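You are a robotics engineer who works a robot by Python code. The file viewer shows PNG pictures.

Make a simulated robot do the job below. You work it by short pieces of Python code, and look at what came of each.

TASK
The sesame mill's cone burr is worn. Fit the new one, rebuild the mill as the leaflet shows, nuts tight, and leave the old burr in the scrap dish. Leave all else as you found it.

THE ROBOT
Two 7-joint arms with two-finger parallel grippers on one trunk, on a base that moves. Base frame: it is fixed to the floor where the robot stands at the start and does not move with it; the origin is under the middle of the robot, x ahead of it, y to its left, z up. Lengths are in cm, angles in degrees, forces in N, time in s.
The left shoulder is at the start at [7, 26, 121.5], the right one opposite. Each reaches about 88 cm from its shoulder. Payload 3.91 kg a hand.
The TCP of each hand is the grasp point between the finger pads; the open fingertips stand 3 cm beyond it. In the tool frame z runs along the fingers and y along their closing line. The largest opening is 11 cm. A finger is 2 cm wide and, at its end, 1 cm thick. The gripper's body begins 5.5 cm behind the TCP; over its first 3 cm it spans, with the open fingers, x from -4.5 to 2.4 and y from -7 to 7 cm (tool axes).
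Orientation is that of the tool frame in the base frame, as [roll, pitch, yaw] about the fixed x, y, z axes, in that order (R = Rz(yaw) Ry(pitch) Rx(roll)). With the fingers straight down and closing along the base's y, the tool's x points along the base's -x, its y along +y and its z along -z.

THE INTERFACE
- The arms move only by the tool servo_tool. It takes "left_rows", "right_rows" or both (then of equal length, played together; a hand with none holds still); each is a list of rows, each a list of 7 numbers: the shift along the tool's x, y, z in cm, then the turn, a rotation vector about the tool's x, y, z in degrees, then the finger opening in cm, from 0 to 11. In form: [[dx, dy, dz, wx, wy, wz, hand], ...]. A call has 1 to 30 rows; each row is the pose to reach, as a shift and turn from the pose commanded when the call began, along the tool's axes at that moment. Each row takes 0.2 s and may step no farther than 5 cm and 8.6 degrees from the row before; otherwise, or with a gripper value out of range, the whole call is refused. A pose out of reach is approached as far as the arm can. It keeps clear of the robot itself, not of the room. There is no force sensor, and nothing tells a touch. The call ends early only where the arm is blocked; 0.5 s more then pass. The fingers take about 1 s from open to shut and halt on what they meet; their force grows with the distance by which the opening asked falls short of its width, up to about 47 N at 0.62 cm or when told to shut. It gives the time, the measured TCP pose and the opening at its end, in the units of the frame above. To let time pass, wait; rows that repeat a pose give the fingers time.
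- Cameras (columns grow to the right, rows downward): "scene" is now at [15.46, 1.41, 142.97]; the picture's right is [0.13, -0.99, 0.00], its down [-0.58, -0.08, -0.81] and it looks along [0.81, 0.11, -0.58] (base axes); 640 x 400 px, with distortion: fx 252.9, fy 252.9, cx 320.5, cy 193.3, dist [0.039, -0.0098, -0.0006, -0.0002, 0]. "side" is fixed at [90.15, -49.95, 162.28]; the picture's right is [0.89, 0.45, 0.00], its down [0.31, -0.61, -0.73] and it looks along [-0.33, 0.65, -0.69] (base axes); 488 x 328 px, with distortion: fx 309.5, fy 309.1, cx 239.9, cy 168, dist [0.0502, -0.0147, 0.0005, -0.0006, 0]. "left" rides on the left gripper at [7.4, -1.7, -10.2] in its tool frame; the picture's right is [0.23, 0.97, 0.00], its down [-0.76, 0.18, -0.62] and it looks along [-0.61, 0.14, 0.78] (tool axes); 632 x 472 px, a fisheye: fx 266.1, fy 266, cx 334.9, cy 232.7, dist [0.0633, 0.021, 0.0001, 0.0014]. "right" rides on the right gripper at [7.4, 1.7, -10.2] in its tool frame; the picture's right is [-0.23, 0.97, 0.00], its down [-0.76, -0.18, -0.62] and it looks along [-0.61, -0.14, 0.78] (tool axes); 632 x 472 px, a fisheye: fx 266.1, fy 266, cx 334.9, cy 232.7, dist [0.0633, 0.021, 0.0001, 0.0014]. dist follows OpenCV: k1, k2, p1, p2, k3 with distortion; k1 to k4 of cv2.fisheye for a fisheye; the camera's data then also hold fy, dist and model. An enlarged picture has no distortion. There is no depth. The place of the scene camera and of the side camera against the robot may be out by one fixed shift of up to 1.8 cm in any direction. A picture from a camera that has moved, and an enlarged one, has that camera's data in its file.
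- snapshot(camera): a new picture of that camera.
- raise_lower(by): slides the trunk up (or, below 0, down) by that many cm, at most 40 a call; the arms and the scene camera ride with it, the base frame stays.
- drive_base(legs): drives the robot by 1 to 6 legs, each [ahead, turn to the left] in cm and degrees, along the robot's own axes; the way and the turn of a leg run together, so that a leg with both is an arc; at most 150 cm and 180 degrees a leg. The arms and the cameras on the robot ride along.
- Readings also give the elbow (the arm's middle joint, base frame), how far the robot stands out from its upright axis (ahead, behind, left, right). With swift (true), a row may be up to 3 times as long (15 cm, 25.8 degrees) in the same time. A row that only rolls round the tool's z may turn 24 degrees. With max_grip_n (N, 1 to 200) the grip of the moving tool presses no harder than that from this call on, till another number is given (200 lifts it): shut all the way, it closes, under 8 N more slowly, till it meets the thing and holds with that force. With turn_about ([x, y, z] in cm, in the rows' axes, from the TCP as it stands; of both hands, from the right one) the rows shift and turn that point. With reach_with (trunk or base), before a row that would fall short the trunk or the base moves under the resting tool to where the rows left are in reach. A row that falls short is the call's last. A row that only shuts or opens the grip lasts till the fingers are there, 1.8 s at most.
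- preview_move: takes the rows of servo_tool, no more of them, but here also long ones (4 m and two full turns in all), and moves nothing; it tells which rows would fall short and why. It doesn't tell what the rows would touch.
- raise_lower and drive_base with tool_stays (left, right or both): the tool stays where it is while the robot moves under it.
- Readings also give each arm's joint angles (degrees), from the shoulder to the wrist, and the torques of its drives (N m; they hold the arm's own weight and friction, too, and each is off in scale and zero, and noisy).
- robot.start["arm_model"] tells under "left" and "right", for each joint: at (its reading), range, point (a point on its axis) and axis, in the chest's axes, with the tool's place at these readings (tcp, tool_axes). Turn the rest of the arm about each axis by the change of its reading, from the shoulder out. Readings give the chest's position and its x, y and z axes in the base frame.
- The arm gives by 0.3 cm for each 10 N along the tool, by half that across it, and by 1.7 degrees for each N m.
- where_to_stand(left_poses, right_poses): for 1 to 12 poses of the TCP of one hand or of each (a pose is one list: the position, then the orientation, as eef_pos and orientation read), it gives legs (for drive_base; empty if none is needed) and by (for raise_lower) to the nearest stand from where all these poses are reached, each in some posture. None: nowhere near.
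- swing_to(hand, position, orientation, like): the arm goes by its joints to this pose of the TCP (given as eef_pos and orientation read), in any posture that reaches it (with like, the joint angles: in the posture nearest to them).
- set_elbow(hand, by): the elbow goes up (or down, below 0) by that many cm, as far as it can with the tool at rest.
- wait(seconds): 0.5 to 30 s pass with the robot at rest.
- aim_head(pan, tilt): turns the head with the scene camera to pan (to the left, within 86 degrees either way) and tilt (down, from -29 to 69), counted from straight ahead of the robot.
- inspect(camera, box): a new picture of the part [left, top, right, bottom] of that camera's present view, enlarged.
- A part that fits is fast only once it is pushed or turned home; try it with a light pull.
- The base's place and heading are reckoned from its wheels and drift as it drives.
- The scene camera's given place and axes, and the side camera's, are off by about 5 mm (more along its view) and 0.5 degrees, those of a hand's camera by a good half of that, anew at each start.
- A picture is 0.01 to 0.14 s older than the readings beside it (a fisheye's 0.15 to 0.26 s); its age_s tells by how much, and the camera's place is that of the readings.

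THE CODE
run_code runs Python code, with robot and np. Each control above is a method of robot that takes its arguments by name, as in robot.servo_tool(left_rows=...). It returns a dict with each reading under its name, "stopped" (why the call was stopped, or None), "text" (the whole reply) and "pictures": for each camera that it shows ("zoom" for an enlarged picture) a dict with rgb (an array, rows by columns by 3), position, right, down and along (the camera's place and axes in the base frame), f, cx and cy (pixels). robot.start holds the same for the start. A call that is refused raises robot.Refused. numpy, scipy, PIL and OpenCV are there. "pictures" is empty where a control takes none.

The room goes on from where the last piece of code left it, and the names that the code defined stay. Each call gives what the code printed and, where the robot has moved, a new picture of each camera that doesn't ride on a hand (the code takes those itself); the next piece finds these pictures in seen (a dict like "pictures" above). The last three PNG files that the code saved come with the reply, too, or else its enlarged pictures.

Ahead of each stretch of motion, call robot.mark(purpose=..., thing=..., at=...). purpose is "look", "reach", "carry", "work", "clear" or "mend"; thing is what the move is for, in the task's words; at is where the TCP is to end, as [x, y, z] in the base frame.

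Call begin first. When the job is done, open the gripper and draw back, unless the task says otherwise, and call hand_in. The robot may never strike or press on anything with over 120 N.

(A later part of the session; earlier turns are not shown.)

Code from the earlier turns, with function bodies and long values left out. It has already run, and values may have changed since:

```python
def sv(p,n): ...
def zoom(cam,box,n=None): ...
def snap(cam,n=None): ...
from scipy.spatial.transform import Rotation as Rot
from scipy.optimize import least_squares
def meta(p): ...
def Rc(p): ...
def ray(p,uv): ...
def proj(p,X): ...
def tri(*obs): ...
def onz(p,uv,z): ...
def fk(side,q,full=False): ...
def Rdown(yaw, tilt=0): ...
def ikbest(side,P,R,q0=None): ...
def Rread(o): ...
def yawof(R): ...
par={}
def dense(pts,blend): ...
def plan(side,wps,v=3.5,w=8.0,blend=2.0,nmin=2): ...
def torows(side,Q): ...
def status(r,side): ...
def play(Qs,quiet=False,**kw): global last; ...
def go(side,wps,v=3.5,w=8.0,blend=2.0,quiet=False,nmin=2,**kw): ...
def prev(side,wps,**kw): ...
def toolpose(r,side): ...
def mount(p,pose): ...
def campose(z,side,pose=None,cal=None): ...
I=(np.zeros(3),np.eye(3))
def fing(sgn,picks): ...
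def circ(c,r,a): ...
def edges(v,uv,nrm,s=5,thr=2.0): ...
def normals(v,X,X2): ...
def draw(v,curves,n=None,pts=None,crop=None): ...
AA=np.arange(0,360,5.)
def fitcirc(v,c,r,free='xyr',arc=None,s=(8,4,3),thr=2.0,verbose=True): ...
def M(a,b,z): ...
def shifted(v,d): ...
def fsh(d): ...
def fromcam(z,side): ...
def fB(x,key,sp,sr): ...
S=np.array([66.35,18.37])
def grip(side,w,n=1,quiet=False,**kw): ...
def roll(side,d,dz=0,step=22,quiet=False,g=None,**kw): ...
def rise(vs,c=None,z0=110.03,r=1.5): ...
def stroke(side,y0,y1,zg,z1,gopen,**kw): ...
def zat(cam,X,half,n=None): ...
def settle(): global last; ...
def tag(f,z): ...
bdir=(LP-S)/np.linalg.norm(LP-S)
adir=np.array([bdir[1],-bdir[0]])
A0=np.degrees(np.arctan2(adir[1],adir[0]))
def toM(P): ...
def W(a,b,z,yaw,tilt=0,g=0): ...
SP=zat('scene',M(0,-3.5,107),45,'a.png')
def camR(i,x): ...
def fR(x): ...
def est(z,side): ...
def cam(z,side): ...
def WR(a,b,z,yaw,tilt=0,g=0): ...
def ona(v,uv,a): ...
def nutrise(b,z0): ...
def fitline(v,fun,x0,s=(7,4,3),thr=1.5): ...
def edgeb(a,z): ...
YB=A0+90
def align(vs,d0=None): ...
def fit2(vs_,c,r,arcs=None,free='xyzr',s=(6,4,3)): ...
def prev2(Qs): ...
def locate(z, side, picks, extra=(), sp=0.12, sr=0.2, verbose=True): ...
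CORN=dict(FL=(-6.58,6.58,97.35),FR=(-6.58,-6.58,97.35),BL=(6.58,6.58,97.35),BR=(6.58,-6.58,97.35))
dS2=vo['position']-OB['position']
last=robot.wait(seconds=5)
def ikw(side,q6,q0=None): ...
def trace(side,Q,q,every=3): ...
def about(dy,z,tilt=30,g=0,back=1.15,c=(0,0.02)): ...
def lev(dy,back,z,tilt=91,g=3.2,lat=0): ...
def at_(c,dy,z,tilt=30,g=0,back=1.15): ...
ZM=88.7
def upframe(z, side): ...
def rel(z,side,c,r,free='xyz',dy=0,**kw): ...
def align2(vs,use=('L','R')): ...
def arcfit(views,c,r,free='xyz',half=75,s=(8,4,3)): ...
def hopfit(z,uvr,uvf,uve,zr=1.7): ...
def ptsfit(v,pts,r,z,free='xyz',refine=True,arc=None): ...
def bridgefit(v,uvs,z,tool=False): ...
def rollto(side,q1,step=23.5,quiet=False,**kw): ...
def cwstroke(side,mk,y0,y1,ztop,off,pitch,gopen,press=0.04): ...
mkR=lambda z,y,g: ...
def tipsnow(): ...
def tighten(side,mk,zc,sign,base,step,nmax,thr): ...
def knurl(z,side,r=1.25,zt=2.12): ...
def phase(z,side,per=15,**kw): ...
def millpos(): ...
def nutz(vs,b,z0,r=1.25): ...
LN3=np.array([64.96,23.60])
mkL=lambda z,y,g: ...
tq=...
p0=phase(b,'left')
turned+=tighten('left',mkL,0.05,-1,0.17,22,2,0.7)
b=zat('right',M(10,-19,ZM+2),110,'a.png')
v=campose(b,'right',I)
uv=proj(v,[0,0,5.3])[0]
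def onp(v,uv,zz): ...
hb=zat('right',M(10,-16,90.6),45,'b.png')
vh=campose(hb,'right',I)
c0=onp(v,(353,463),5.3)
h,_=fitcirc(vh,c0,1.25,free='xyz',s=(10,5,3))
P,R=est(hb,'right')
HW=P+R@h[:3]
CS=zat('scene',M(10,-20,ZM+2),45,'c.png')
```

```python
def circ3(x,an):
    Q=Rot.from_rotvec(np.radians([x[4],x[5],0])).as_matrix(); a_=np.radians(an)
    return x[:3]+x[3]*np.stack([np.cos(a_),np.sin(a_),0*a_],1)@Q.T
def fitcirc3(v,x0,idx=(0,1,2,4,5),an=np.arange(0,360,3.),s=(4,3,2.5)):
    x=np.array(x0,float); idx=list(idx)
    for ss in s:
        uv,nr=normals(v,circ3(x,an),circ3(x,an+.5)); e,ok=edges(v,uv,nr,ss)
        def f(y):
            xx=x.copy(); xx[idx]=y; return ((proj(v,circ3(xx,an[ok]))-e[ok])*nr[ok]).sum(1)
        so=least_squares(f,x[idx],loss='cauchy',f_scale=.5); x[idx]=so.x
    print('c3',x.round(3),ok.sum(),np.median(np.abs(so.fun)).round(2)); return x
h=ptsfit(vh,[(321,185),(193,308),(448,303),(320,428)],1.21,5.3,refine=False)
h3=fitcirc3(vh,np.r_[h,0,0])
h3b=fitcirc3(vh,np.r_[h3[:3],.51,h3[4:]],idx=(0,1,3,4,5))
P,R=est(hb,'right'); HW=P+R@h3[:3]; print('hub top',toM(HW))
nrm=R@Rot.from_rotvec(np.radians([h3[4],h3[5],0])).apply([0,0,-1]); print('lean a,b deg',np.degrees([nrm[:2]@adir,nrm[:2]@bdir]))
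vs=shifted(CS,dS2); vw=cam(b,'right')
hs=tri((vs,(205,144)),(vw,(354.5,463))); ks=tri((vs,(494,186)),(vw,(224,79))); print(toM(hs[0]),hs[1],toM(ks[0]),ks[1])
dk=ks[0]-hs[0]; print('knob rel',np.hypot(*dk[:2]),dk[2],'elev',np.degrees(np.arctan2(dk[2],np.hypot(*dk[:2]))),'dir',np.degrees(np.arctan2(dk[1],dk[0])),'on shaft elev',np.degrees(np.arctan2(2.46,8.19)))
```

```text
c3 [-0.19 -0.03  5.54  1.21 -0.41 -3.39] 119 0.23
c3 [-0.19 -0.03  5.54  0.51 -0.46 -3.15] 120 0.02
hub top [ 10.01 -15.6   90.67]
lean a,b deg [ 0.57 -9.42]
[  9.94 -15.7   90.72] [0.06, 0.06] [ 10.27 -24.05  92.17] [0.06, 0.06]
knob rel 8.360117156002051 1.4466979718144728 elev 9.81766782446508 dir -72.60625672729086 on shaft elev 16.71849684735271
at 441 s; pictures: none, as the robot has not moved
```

```python
Rg=Rdown(-72.8,-9.4); Pg=HW-Rg@np.array([0,0,1.5]); g=toM(Pg)
gq=WR(g[0],g[1],g[2],-72.8,-9.4,3.6); mid=gq.copy(); mid[:3]-=Rg@np.array([0,0,2.0]); mid[5]=3.8
robot.mark(purpose='clear',thing='left nut',at=list(M(0,5.4,113)))
grip('left',3.6,quiet=True)
SPc=(-9.9,16.45)
QL=plan('left',[np.r_[LN3,113.5,-94,0,3.6],W(-8.5,15.5,111,-35,0,4.2),W(*SPc,100,15,0,4.4),W(*SPc,95,25,0,4.4)],v=[2,3,3,2],w=8.4,blend=2)
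QRr=plan('right',[mid,gq],v=0.8,blend=.5); print(len(QL),len(QRr))
robot.mark(purpose='reach',thing='crank',at=list(gq[:3]))
play({'left':QL,'right':QRr}); settle()
hb2=zat('right',HW,45,'a.png'); vh=campose(hb2,'right',I); h3=fitcirc3(vh,[0,0,1.5,1.21,0,0],s=(14,7,4,3))
a=zat('left',M(*SPc,89.5),70,'b.png'); SS=zat('scene',M(0,0,105),45,'c.png'); print('L now',nutz(SS,5.4,106.32),'R',nutz(SS,-5.4,106.3))
```

```text
19 7
left t 446.5 pos [52.64 31.73 95.09] err [0.15 0.07 0.09] rot err [ 0.14  0.17 -0.3 ] grip 4.39 stopped None
   q [112.0, 20.1, -123.1, 119.6, -58.6, 6.3, 12.2] tau [19.06, -0.27, 8.13, -1.58, 0.0, 0.03, 0.17]
right t 446.5 pos [80.14  5.57 92.28] err [-0.05 -0.03  0.07] rot err [0.29 0.09 0.06] grip 3.6 stopped None
   q [102.3, 15.0, -127.0, 72.7, -51.5, 25.5, 63.6] tau [23.93, -0.66, 5.91, -2.81, 0.21, 0.12, -0.05]
c3 [ 0.2  -0.07  1.4   1.21 -0.02 -0.07] 114 0.23
L now 106.348 R 106.296
at 447 s; pictures: scene, side, a.png, b.png, c.png
```

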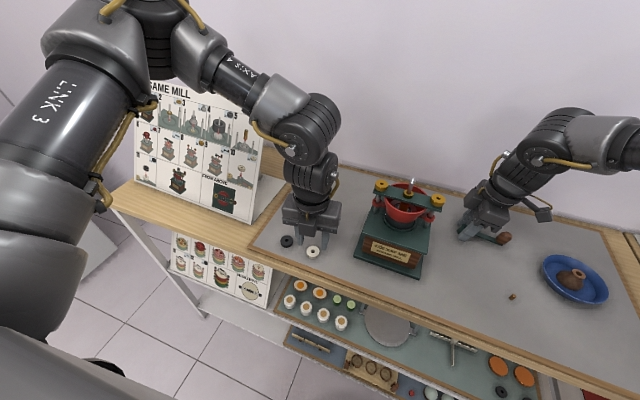

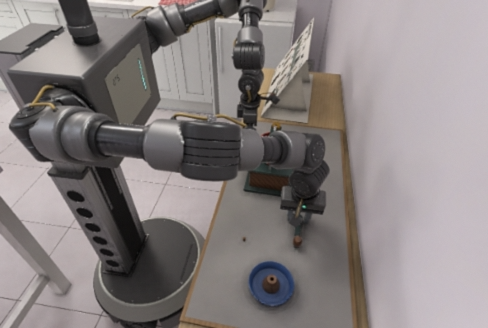

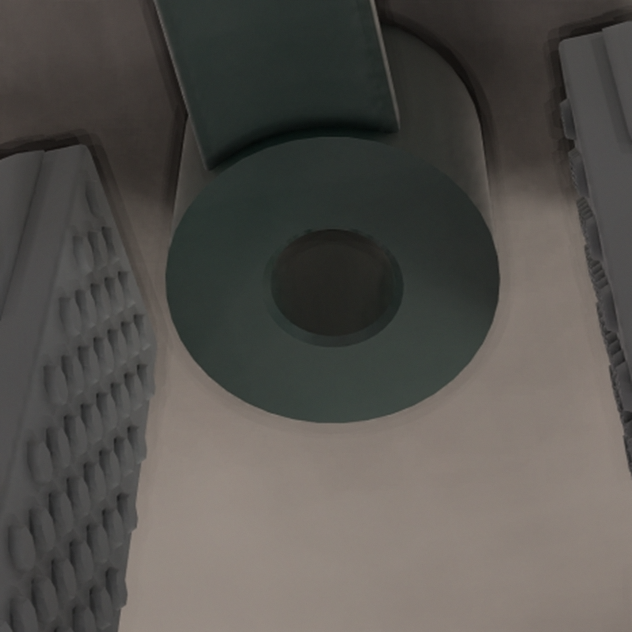

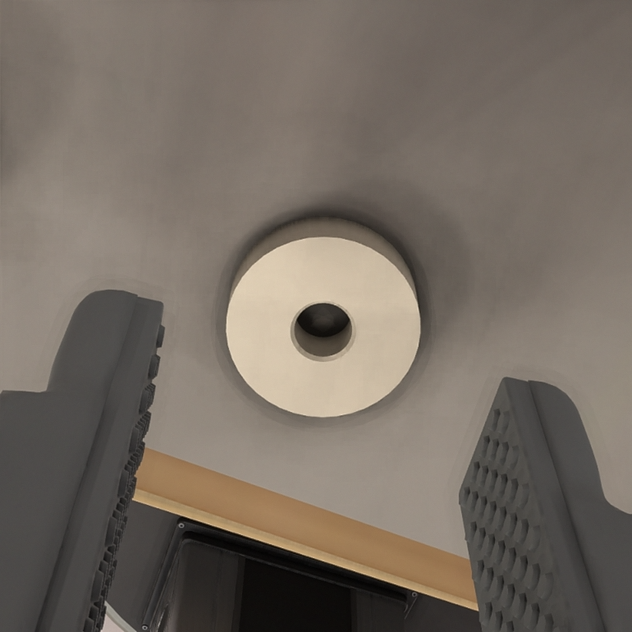

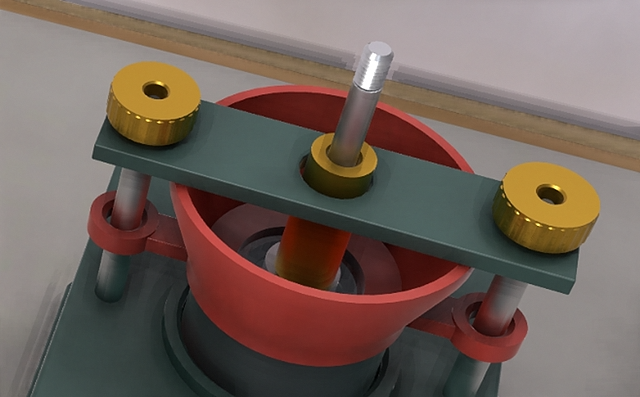

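```python
v=cam(a,'left'); sp=ptsfit(v,[(322,237),(226,325),(420,325),(323,417)],1.5,89.5); SPm=toM(sp); print(SPm)
grip('right',0); settle()
vh=campose(zat('right',HW,45),'right',I); h3=fitcirc3(vh,[.2,0,1.4,1.21,0,0],s=(10,5,3))
YC=A0-90; ob=h3[0]
robot.mark(purpose='carry',thing='crank',at=list(M(0,0.2,109.2)))
QRr=plan('right',[WR(g[0],g[1],99,-72.8,-9),WR(7.5,-12,115,YC,-2),WR(0,ob,116,YC,0),WR(0,ob,113.6,YC,0)],v=[2,4.2,3.5,1],blend=2)
QL=plan('left',[W(SPm[0],SPm[1],max(SPm[2]+2.3,91.76),25,0,4.2)],v=1.0)
play({'left':QL,'right':QRr}); settle()
a=zat('right',M(0,0,107),110,'a.png'); hb=zat('right',M(0,0,112),45,'b.png'); SS=zat('scene',M(0,-3,108.5),48,'c.png')
```

```text
circ [52.35 31.51 89.38  1.5 ] n 72 good 72 of 72 med 0.16
[-10.08  16.34  89.38]
right t 447.6 pos [80.16  5.59 92.26] err [-0.03 -0.01  0.05] rot err [0.19 0.06 0.06] grip 2.33 stopped None
   q [102.3, 14.9, -127.0, 72.6, -51.5, 25.5, 63.6] tau [24.09, -0.21, 6.08, -2.79, 0.35, 0.13, 0.0]
c3 [ 0.18 -0.04  1.42  1.21 -0.4  -0.29] 107 0.24
left t 451.5 pos [52.49 31.55 91.83] err [0.14 0.04 0.07] rot err [ 0.21 -0.45  0.1 ] grip 4.22 stopped None
   q [108.4, 19.0, -125.5, 118.6, -56.3, 1.7, 12.2] tau [18.99, 0.06, 7.64, -1.94, -0.01, 0.09, 0.19]
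right t 451.5 pos [ 66.35  18.35 113.68] err [ 0.02 -0.1   0.02] rot err [0.07 0.12 0.  ] grip 2.33 stopped None
   q [126.4, -5.0, -116.1, 77.4, -69.2, 41.7, 84.4] tau [20.05, 4.8, 5.45, -4.5, -0.17, -0.01, -0.02]
at 452 s; pictures: scene, side, a.png, b.png, c.png
```

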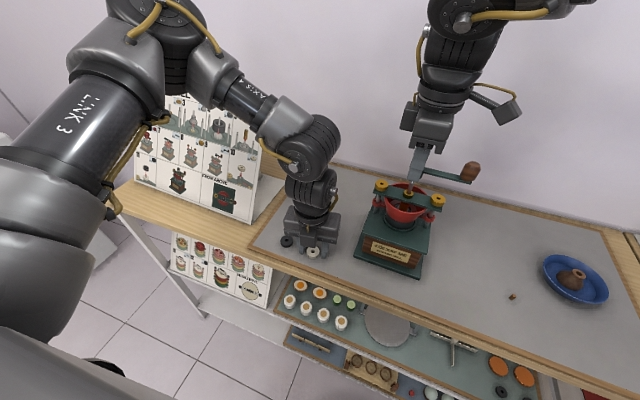

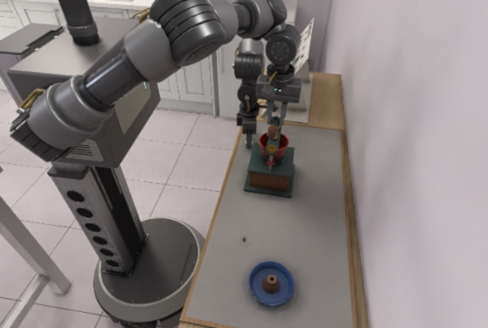

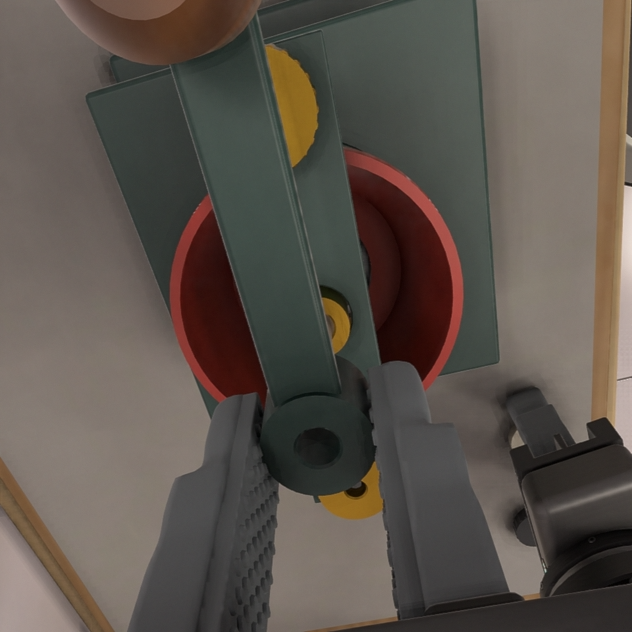

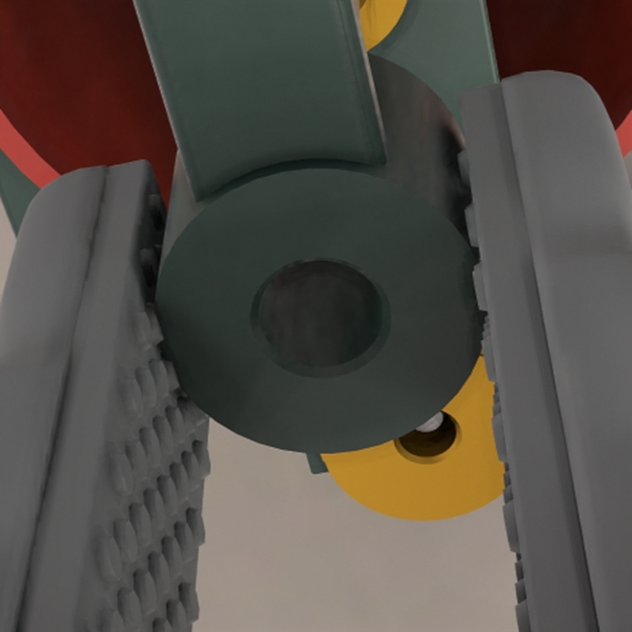

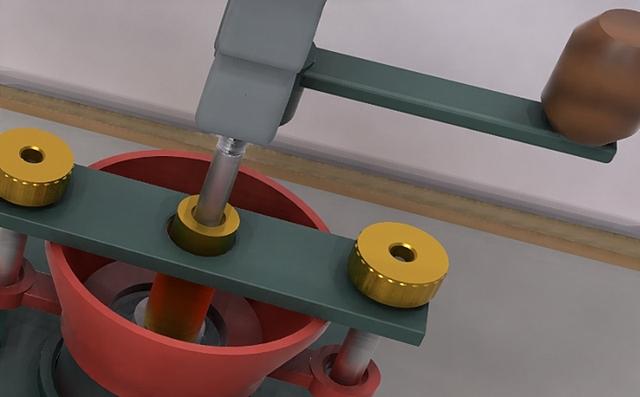

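```python
def locate2(side,items,sp=.12,sr=.2):
    # items: (view, 'pt', X, uv, sigma) or (view,'circ',c,r,arcs)
    z0=items[0][0]; P,R=est(z0,side); x=np.zeros(6)
    pose=lambda x:(P+x[:3],Rot.from_rotvec(np.radians(x[3:])).as_matrix()@R)
    for ss in (9,5,3):
        Es=[]
        for it in items:
            if it[1]=='circ':
                v=campose(it[0],side,pose(x)); an=np.concatenate([np.arange(a0,a1,4.) for a0,a1 in it[4]])
                uv,nr=normals(v,circ(it[2],it[3],an),circ(it[2],it[3],an+.5)); e,ok=edges(v,uv,nr,ss,4); Es.append((an[ok],e[ok],nr[ok]))
            else: Es.append(None)
        def f(x):
            res=[]
            for it,E_ in zip(items,Es):
                v=campose(it[0],side,pose(x))
                if it[1]=='pt': res+=list((proj(v,it[2])[0]-it[3])/it[4])
                elif len(E_[0]): res+=list(((proj(v,circ(it[2],it[3],E_[0]))-E_[1])*E_[2]).sum(1)/2.5)
            return np.r_[res,x[:3]/sp,x[3:]/sr]
        so=least_squares(f,x,loss='soft_l1'); x=so.x
    print('hand off',np.array([x[:2]@adir,x[:2]@bdir,x[2]]).round(3),x[3:],'cost',so.cost.round(1),[len(e[0]) for e in Es if e]); return pose(x)
RNt=M(0,-5.41,106.31); LNt=M(0,5.4,106.33)
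ps=locate2('right',[(a,'pt',M(*CORN['BR']),(86,95),2.5),(a,'pt',M(*CORN['FL']),(499,362),2.5),(a,'circ',RNt,1.25,[(A0+125,A0+245)]),(hb,'circ',LNt,1.25,[(A0+30,A0+130)]),(hb,'circ',LNt,.39,[(A0+30,A0+190)])])
h3=fitcirc3(campose(hb,'right',I),h3); P,R=ps
ax=R@Rot.from_rotvec(np.radians([h3[4],h3[5],0])).apply([0,0,1]); topw=P+R@h3[:3]; bot=topw+2.0*ax; print('hub top',toM(topw),'bottom',toM(bot))
v=campose(a,'right',ps); draw(v,[circ(RNt,1.25,AA),circ(LNt,1.25,AA),circ([*S,105.83],.9,AA)],'a.png');
```

```text
hand off [-0.07  0.01  0.07] [ 0.02 -0.09 -0.1 ] cost 9.4 [30, 25, 32]
c3 [ 0.18 -0.04  1.41  1.21 -0.45 -0.23] 101 0.24
hub top [ -0.03   0.01 112.26] bottom [ -0.05   0.01 110.26]
at 452 s; pictures: a.png
```

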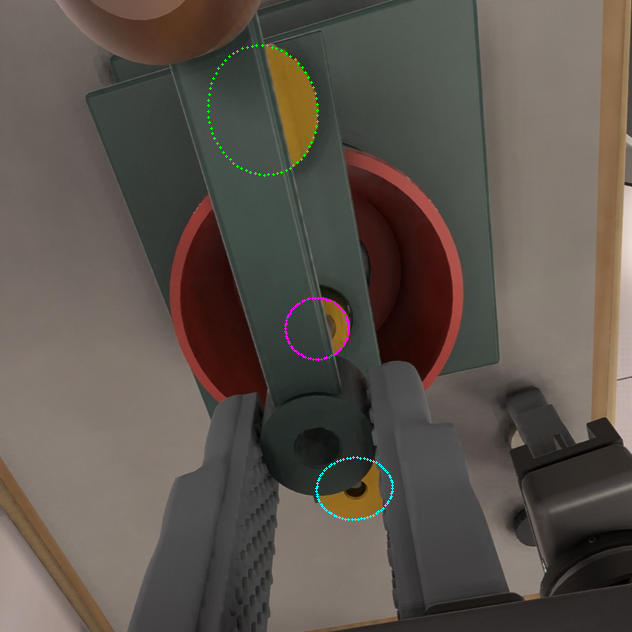

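```python
go('right',[WR(0.05,ob,112.3,YC,0)],v=0.4,quiet=True)
ez=last['right_eef_pos'][2]-par['right'][2]; print('ez',ez); assert ez<0.3
go('right',[WR(0.05,ob,109.1,YC,0)],v=0.8); settle()
hb=zat('right',M(0,0,108),60,'a.png'); SS=zat('scene',M(0,-3.5,107),45,'b.png')
a=zat('left',M(*SPm[:2],89.5),70,'c.png'); print(fitcirc(campose(a,'left',I),[0,0,2.35],1.5,free='xyz',s=(12,6,3))[0])
```

```text
ez 0.1951871134074139
right t 454.7 pos [ 66.27  18.49 109.29] err [-0.11  0.03  0.13] rot err [ 0.19  0.05 -0.1 ] grip 2.33 stopped None
   q [122.0, -4.3, -116.6, 81.0, -65.9, 35.9, 88.2] tau [20.9, 3.84, 5.4, -3.98, -0.36, 0.45, -0.07]
circ [-0.09 -0.08  2.3   1.5 ] n 72 good 71 of 72 med 0.21
[-0.09 -0.08  2.3   1.5 ]
at 455 s; pictures: scene, side, a.png, b.png, c.png
```

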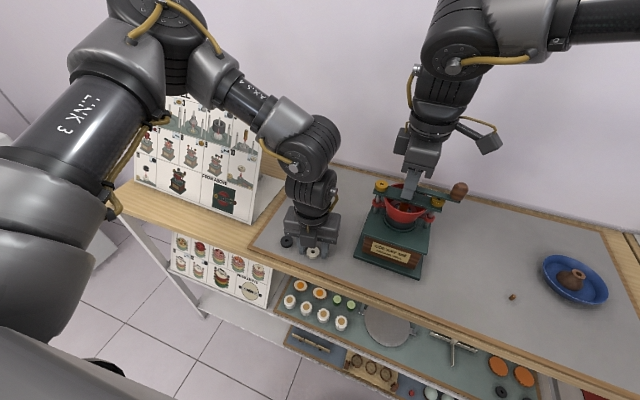

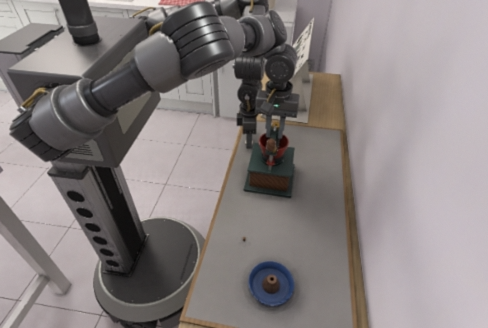

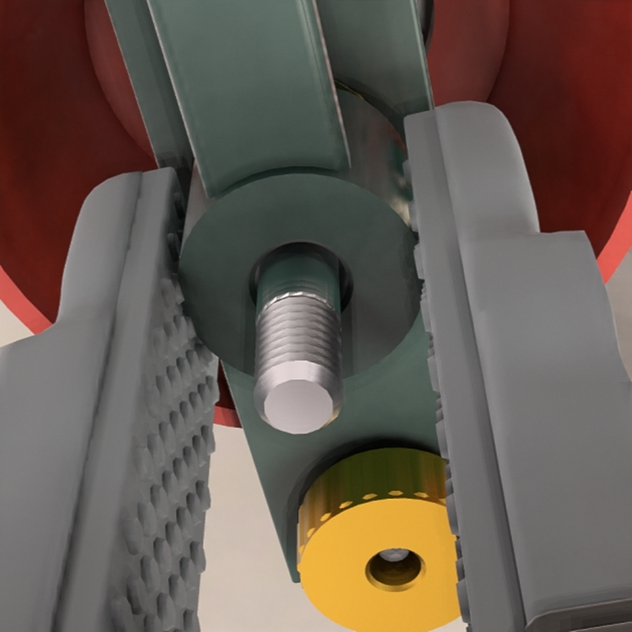

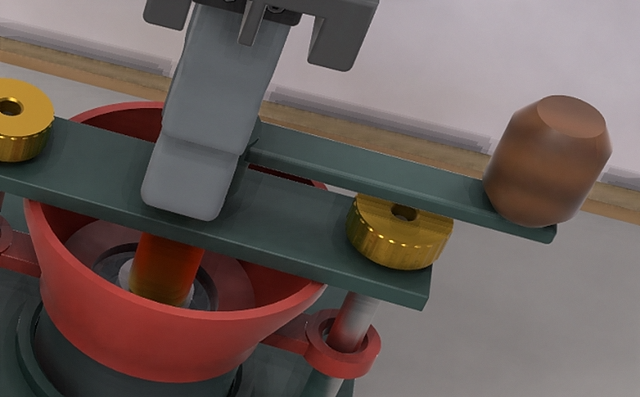

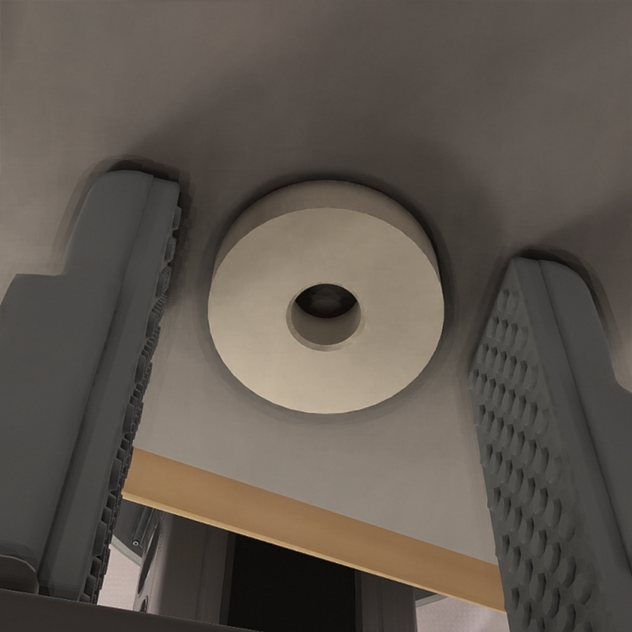

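```python
robot.mark(purpose='clear',thing='crank',at=list(M(-13,-23,117)))
grip('right',4.0,quiet=True)
robot.mark(purpose='reach',thing='spacer',at=list(par['left'][:3]))
grip('left',0,max_grip_n=30)
QRr=plan('right',[WR(0.05,ob,117,YC,0,4.0),WR(-13,-23,117,YC,0,8)],v=[2.6,4],blend=2)
QL=plan('left',[W(*SPm[:2],100,30),W(-7.5,13,114.5,62),W(0,0.09,115.6,YB-5),W(0,0.09,113.3,YB)],v=[1.8,3,3,1],w=8.4,blend=2); print(len(QL),len(QRr))
assert prev2({'left':QL,'right':QRr})
robot.mark(purpose='carry',thing='spacer',at=list(M(0,0,111)))
play({'left':QL,'right':QRr}); settle()
a=zat('left',M(0,1,107),110,'a.png'); b=zat('left',M(0,0,110.5),45,'b.png'); SS=zat('scene',M(0,-3,108.5),48,'c.png')
```

```text
left t 456.7 pos [52.48 31.56 91.83] err [0.13 0.05 0.07] rot err [-0.05 -0.36  0.2 ] grip 2.9 stopped None
   q [108.2, 19.0, -125.6, 118.5, -56.3, 1.7, 12.1] tau [19.11, -0.46, 8.31, -1.29, -0.01, -0.01, 0.19]
18 11
every row is in reach
left t 460.8 pos [ 66.46  18.5  113.3 ] err [0.13 0.04 0.  ] rot err [0.1  0.03 0.24] grip 2.9 stopped None
   q [125.0, -5.7, -114.4, 75.9, -71.7, 40.4, 78.2] tau [20.78, 5.36, 6.7, -5.12, -0.14, 0.17, 0.06]
right t 460.8 pos [ 59.76  -7.6  116.93] err [-0.09 -0.28 -0.13] rot err [0.51 0.03 0.  ] grip 8.07 stopped None
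   q [142.6, 34.6, -114.6, 128.2, -68.8, 37.5, 94.2] tau [13.15, -4.68, 5.49, -4.61, -0.04, 0.06, -0.09]
at 461 s; pictures: scene, side, a.png, b.png, c.png
```

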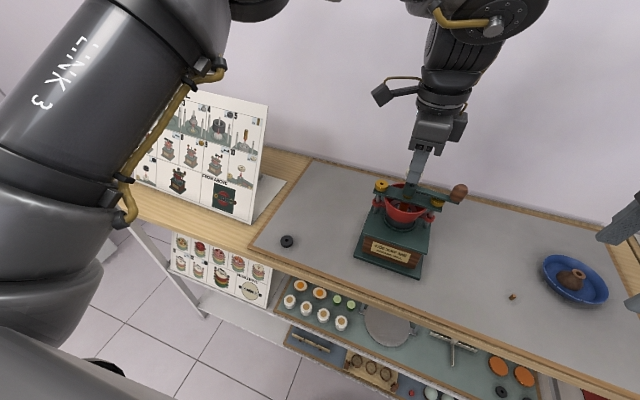

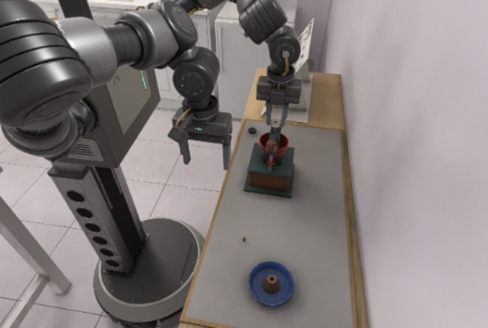

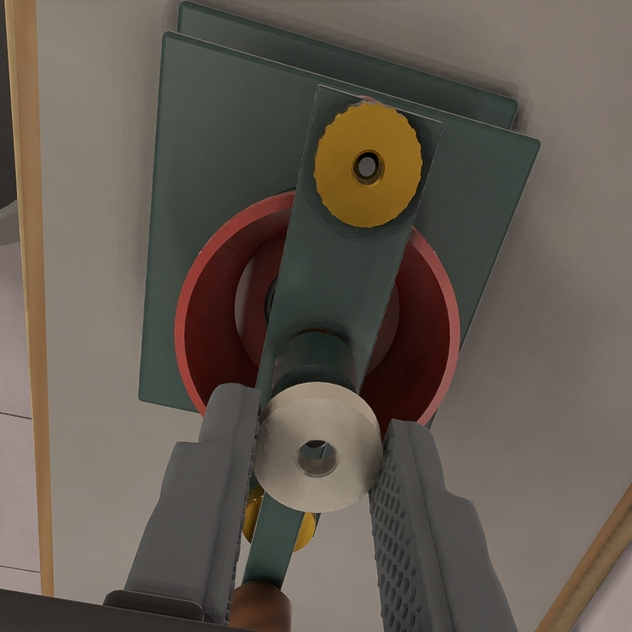

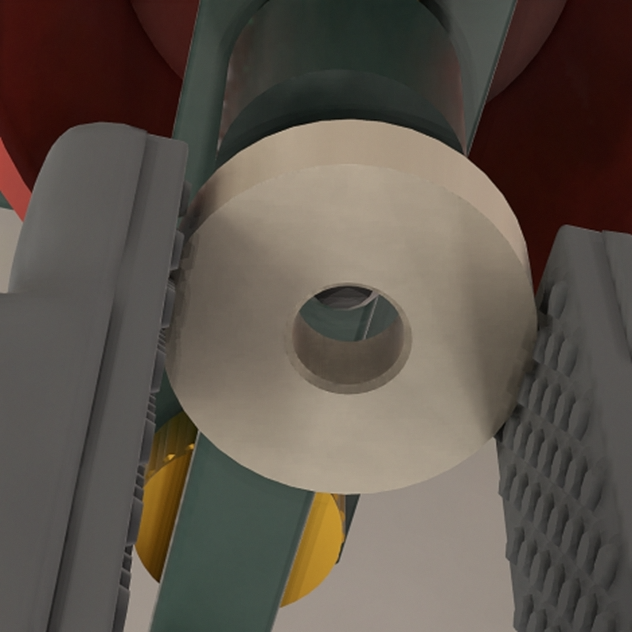

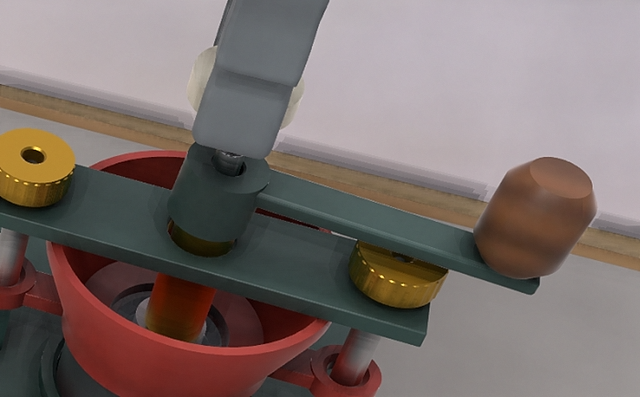

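```python
ps=locate2('left',[(a,'pt',M(*CORN['FL']),(163,31),2.5),(a,'pt',M(*CORN['BL']),(541,141),2.5),(a,'pt',M(*CORN['FR']),(138,400),2.5),(a,'pt',M(0,5.4,105.96),(367,167),1),(a,'circ',LNt,1.24,[(0,360)]),(b,'circ',RNt,1.25,[(A0+150,A0+250)])])
P,R=ps; s3=fitcirc3(campose(b,'left',I),[-.09,0,2.3,1.5,0,0],s=(10,5,3)); w=toM(P+R@s3[:3]); print('spacer top',w)
v=campose(b,'left',ps); draw(v,[circ([*S,109.71],.3,AA)],'a.png')
assert np.abs(w[:2]).max()<0.3
cx,cy=-w[0],0.09-w[1]
go('left',[W(cx,cy,113.0,YB),W(cx,cy,112.3,YB)],v=[.2,.35],blend=.05,quiet=True)
ez=last['left_eef_pos'][2]-par['left'][2]; print('ez',ez); assert ez<0.3
go('left',[W(cx,cy,113.3-(w[2]-108.7)-0.03,YB)],v=0.5); settle()
b=zat('left',M(0,0,109),60,'b.png')
```

```text
hand off [ 0.01  0.14 -0.12] [ 0.05  0.03 -0.35] cost 9.2 [90, 4]
c3 [-0.08 -0.01  2.29  1.5  -0.78 -0.41] 111 0.21
spacer top [  0.     0.15 110.89]
ez 0.0799999999999983
left t 463.7 pos [ 66.45  18.3  111.16] err [ 0.09 -0.01  0.08] rot err [-0.07 -0.12  0.24] grip 2.9 stopped None
   q [123.2, -5.6, -115.4, 77.8, -68.9, 38.2, 80.8] tau [21.17, 4.52, 6.73, -5.42, 0.11, -0.01, 0.16]
at 464 s; pictures: scene, side, a.png, b.png
```

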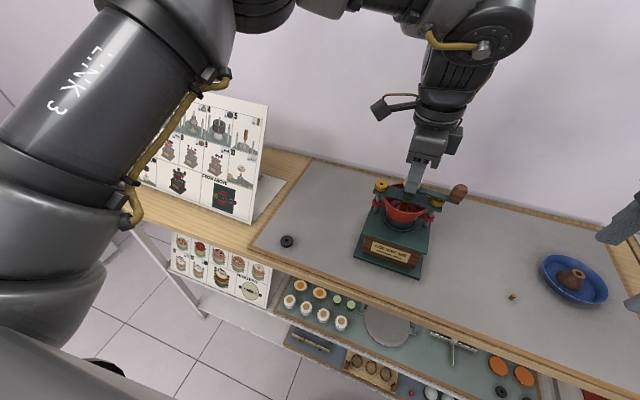

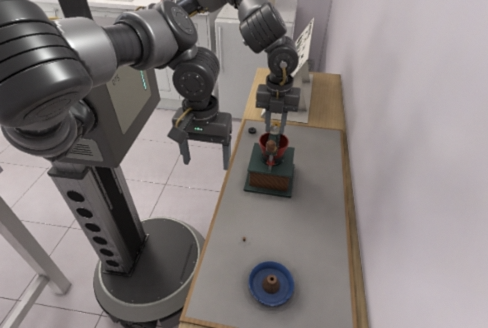

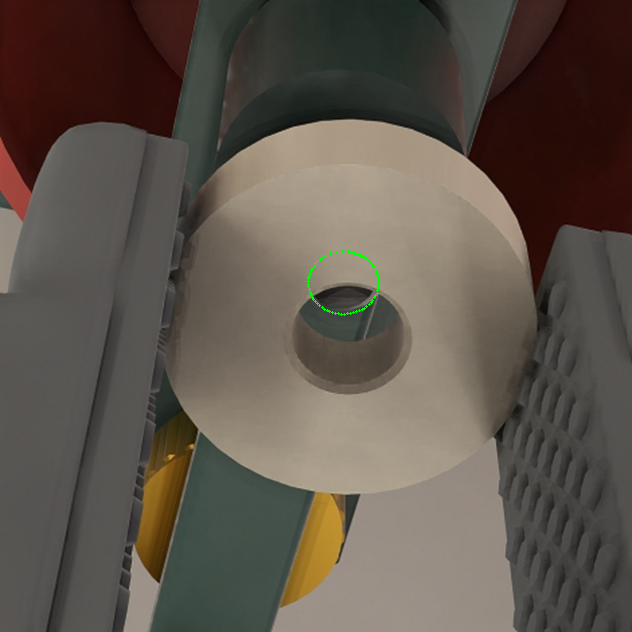

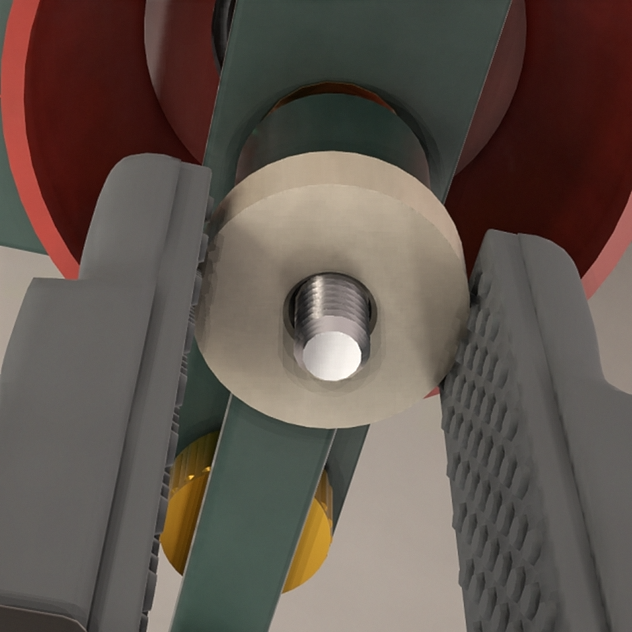

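```python
robot.mark(purpose='clear',thing='spacer',at=list(M(0,0,115)))
grip('left',4.3,quiet=True)
robot.mark(purpose='reach',thing='top nut',at=list(M(-10,23.5,92.1)))
go('left',[W(cx,cy,115.5,YB,0,4.3),W(-8.5,20.5,112,148,0,4.4),W(-9.95,23.5,100,168,0,4.4),W(-9.95,23.5,95.3,168,0,4.4)],v=[2,4.2,4,2],w=8.4,blend=2); settle()
a=zat('left',M(-10,23.5,89.8),60,'a.png'); SS=zat('scene',M(0,-3,107),45,'b.png'); sv(SP,'c.png')
v=shifted(SS,dS2); t,_=fitcirc(v,[*S,109.71],.3,free='xy',s=(8,4,3)); v=shifted(v,np.r_[S-t[:2],0])
fitcirc(v,[*S,108.7],1.5,free='xyr');
```

```text
left t 468.3 pos [50.64 38.63 95.4 ] err [0.04 0.18 0.1 ] rot err [ 0.22  0.06 -0.3 ] grip 4.33 stopped None
   q [110.7, 32.3, -121.4, 121.5, -64.4, 4.8, 145.5] tau [19.28, -1.01, 9.04, -1.31, 0.08, 0.07, 0.31]
circ [ 66.36  18.34 109.71   0.3 ] n 69 good 60 of 72 med 0.25
circ [ 66.38  18.33 108.7    1.54] n 62 good 49 of 72 med 0.68
at 469 s; pictures: scene, side, a.png, b.png, c.png
```

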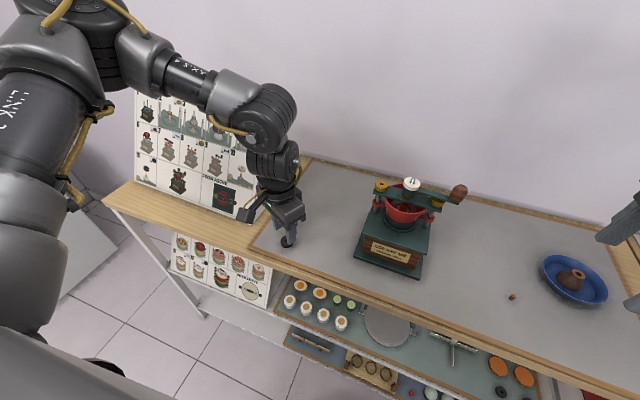

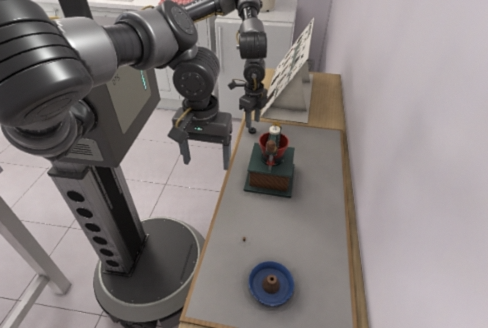

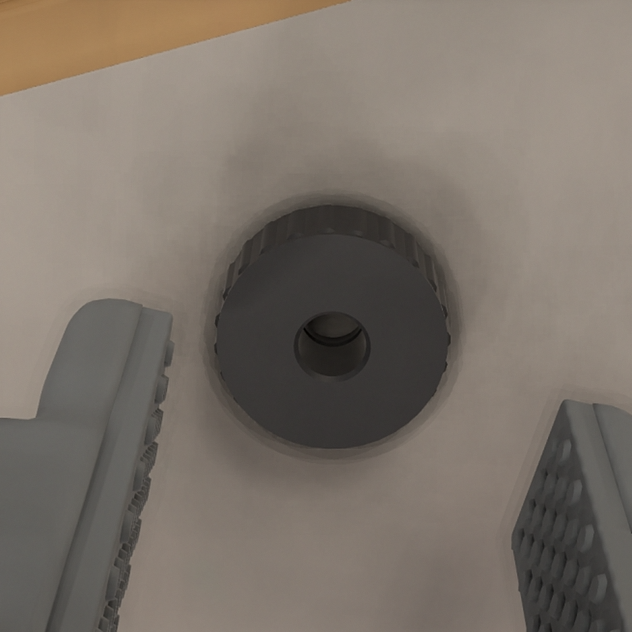

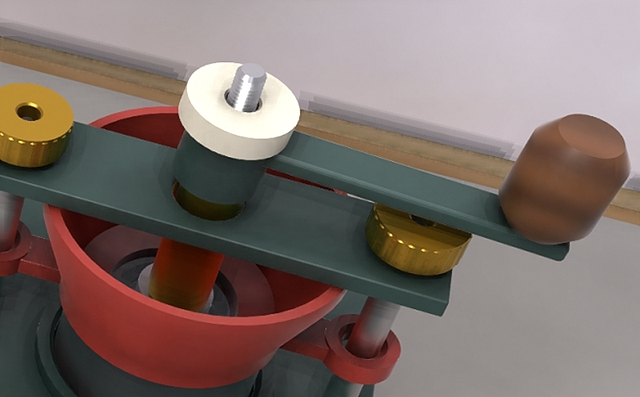

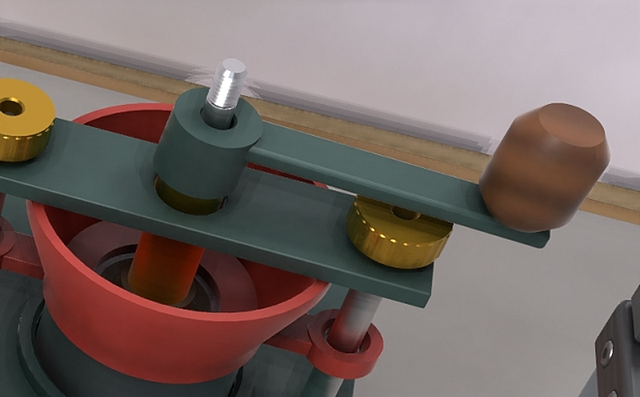

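```python
v=cam(a,'left'); tn=ptsfit(v,[(333,235),(217,340),(448,340),(332,448)],1.49,90.0); TN=toM(tn); print(TN)
go('left',[W(TN[0],TN[1],TN[2]+2.12,168,0,4.0)],v=1.1); settle()
b=zat('left',M(*TN[:2],89.8),60); t0,_=fitcirc(campose(b,'left',I),[0,0,2.1],1.49,free='xyz',s=(14,7,3))
grip('left',0,max_grip_n=200)
robot.mark(purpose='carry',thing='top nut',at=[*S,112.6])
go('left',[W(*TN[:2],99,168),W(-7,16.5,114.5,176),W(0.02,0,116,188),W(0.02,0,113.65,188)],v=[2,4.2,3.8,1.0],blend=2); settle()
a=zat('left',M(0,0,107),120,'a.png'); b=zat('left',M(0,0,111),45,'b.png'); SS=zat('scene',M(0,-1,108.5),45,'c.png')
```

```text
circ [50.66 38.17 90.01  1.49] n 67 good 60 of 72 med 0.32
[-9.96 23.21 90.01]
left t 470.3 pos [50.58 38.16 92.14] err [-0.08 -0.01  0.01] rot err [ 0.2  -0.04  0.1 ] grip 3.97 stopped None
   q [106.2, 31.3, -122.1, 119.8, -63.1, 0.8, 145.2] tau [19.67, -0.47, 7.3, -0.84, 0.0, 0.08, 0.19]
circ [0.04 0.06 2.01 1.49] n 64 good 50 of 72 med 0.5
left t 471.6 pos [50.71 38.27 92.2 ] err [0.05 0.1  0.07] rot err [ 0.2  -0.04  0.1 ] grip 2.88 stopped None
   q [106.3, 31.4, -122.1, 119.8, -63.2, 0.9, 145.2] tau [18.64, -1.67, 7.88, -1.27, 0.19, 0.23, 0.13]
left t 475.3 pos [ 66.37  18.45 113.72] err [0.   0.07 0.07] rot err [-0.2  -0.03 -0.3 ] grip 2.88 stopped None
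   q [126.0, -5.9, -116.1, 76.2, -69.4, 41.8, 161.5] tau [20.26, 6.04, 7.11, -5.1, -0.06, 0.07, 0.21]
at 476 s; pictures: scene, side, a.png, b.png, c.png
```

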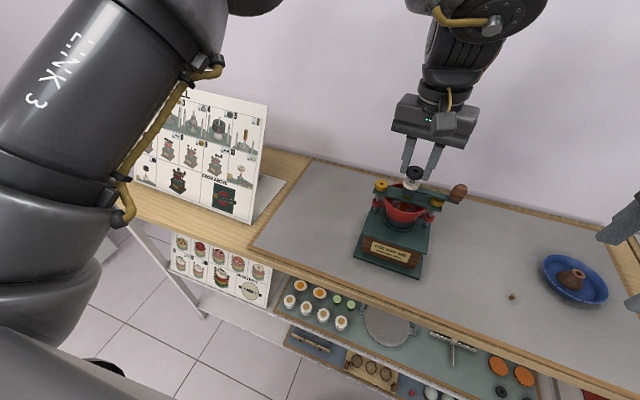

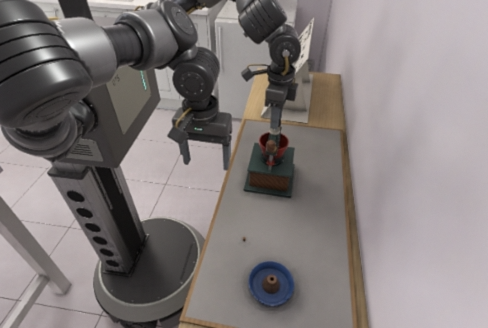

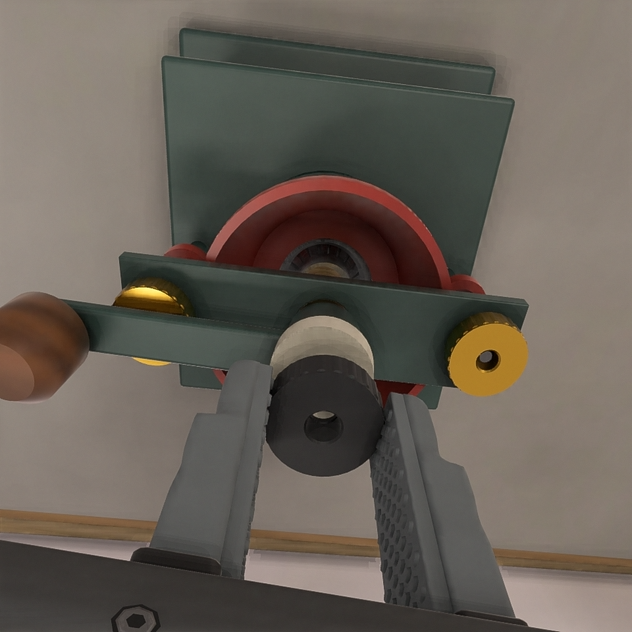

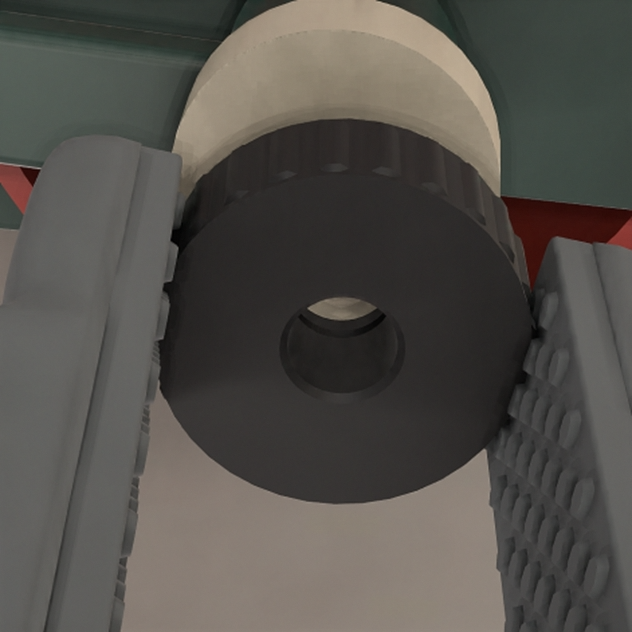

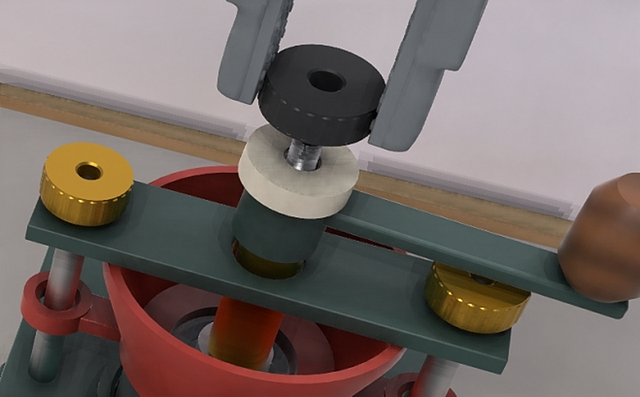

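```python
ps=locate2('left',[(a,'pt',M(*CORN['FR']),(162,57),2.5),(a,'pt',M(*CORN['FL']),(515,99),2.5),(a,'pt',M(*CORN['BR']),(180,386),2.5),(a,'circ',LNt,1.24,[(0,360)]),(a,'circ',LNt,.39,[(0,360)])])
P,R=ps; t0,_=fitcirc(campose(b,'left',I),[0.03,0,2.03],1.495,free='xyz',s=(8,4,3)); h1=toM(P+R@t0[:3]); print('hand',h1)
v=shifted(SS,dS2); l,_=fitcirc(v,LNt,1.25,free='xy',s=(6,3)); v=shifted(v,np.r_[LNt[:2]-l[:2],0])
c,_=fitcirc(v,P+R@t0[:3],1.5,free='xy',s=(6,3)); h2=toM(c); print('scene',h2)
d=-(h1[:2]+h2[:2])/2; print(d); assert np.abs(d).max()<.3
go('left',[W(0.02+d[0],d[1],113.35,188),W(0.02+d[0],d[1],113.65-(h1[2]-110.55)-0.15,188)],v=[.2,.3],blend=.05); settle()
SH=zat('scene',[*S,109],40,'a.png'); print(rise(SH,z0=110.5))
```

```text
hand off [ 0.04  0.07 -0.02] [-0.05  0.07 -0.18] cost 12.9 [90, 90]
circ [-0.01 -0.01  2.21  1.5 ] n 58 good 52 of 72 med 0.31
hand [  0.06   0.05 111.42]
circ [ 64.96  23.62 106.33   1.25] n 71 good 66 of 72 med 0.25
circ [ 66.25  18.38 111.42   1.5 ] n 60 good 48 of 72 med 0.39
scene [ -0.09   0.04 111.42]
[ 0.01 -0.05]
left t 477.1 pos [ 66.38  18.21 112.87] err [-0.01 -0.12  0.24] rot err [ 0.   0.  -0.2] grip 2.88 stopped None
   q [125.1, -6.0, -115.9, 76.7, -69.3, 40.7, 162.1] tau [19.24, 4.22, 6.28, -5.47, 0.27, 0.08, 0.13]
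110.5550133688581
at 478 s; pictures: scene, side, a.png
```

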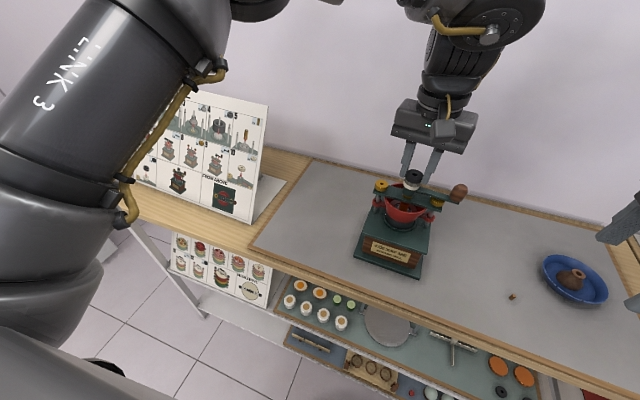

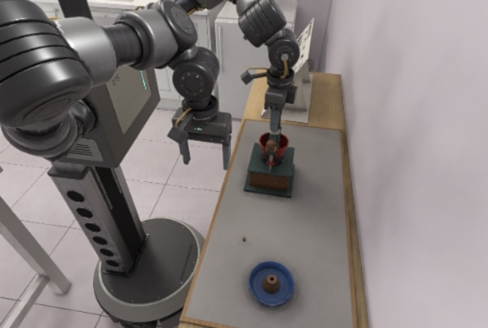

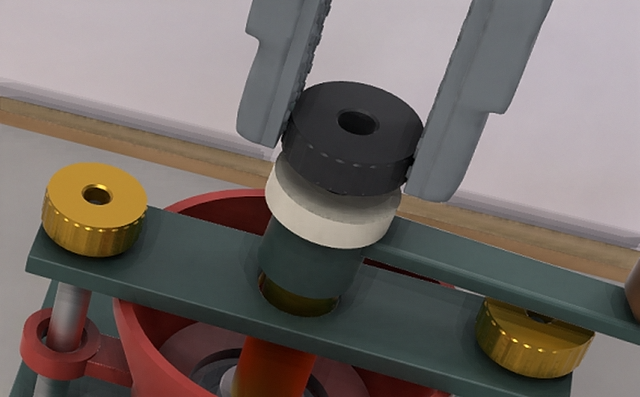

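```python
TS=np.array([66.34,18.36]); mkT=lambda z,y,g: np.r_[TS,z,y,0,g]
robot.mark(purpose='work',thing='top nut',at=[*TS,112.15])
rollto('left',mkT(112.55,-152,0)); settle(); turned=340
SH=zat('scene',[*S,109],40); zn=rise(SH,z0=110.4); print(zn); assert zn<110.5
for k in range(3):
    cwstroke('left',mkT,188,-152,110.53-turned*0.125/360,2.15,0.125,4.0); turned+=340
settle(); SH=zat('scene',[*S,109],40,'b.png'); print(turned,rise(SH,z0=110.05))
b=zat('left',[*S,109.5],60,'a.png')
```

```text
left t 481.2 pos [ 66.32  18.24 112.71] err [-0.02 -0.12  0.16] rot err [-0.  -0.  -0.2] grip 2.88 stopped None
   q [135.6, -10.6, -136.6, 83.4, -36.7, 50.1, -160.4] tau [17.61, 7.12, 4.28, -5.97, -0.04, 0.12, 0.11]
110.43107848917197
left t 490.7 pos [ 66.43  18.23 112.44] err [ 0.09 -0.13  0.04] rot err [-0.13 -0.18 -0.1 ] grip 2.77 stopped None
   q [135.2, -10.2, -135.8, 83.7, -37.8, 49.3, -160.8] tau [18.02, 7.0, 2.83, -4.81, -0.32, 0.32, 0.19]
left t 499.5 pos [ 66.35  18.28 112.37] err [ 0.01 -0.08  0.08] rot err [-0.04 -0.14 -0.  ] grip 2.88 stopped None
   q [134.9, -10.3, -135.5, 83.6, -38.4, 49.1, -160.9] tau [18.76, 6.2, 5.05, -6.13, 0.32, 0.56, 0.06]
left t 508.3 pos [ 66.36  18.27 112.2 ] err [ 0.02 -0.09  0.03] rot err [ 0.14 -0.04  0.  ] grip 2.82 stopped None
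   q [134.6, -10.4, -135.4, 83.4, -38.9, 49.0, -161.2] tau [19.65, 7.13, 5.0, -5.11, 0.06, 0.06, 0.23]
1360 110.0716843324913
at 509 s; pictures: scene, side, b.png, a.png
```

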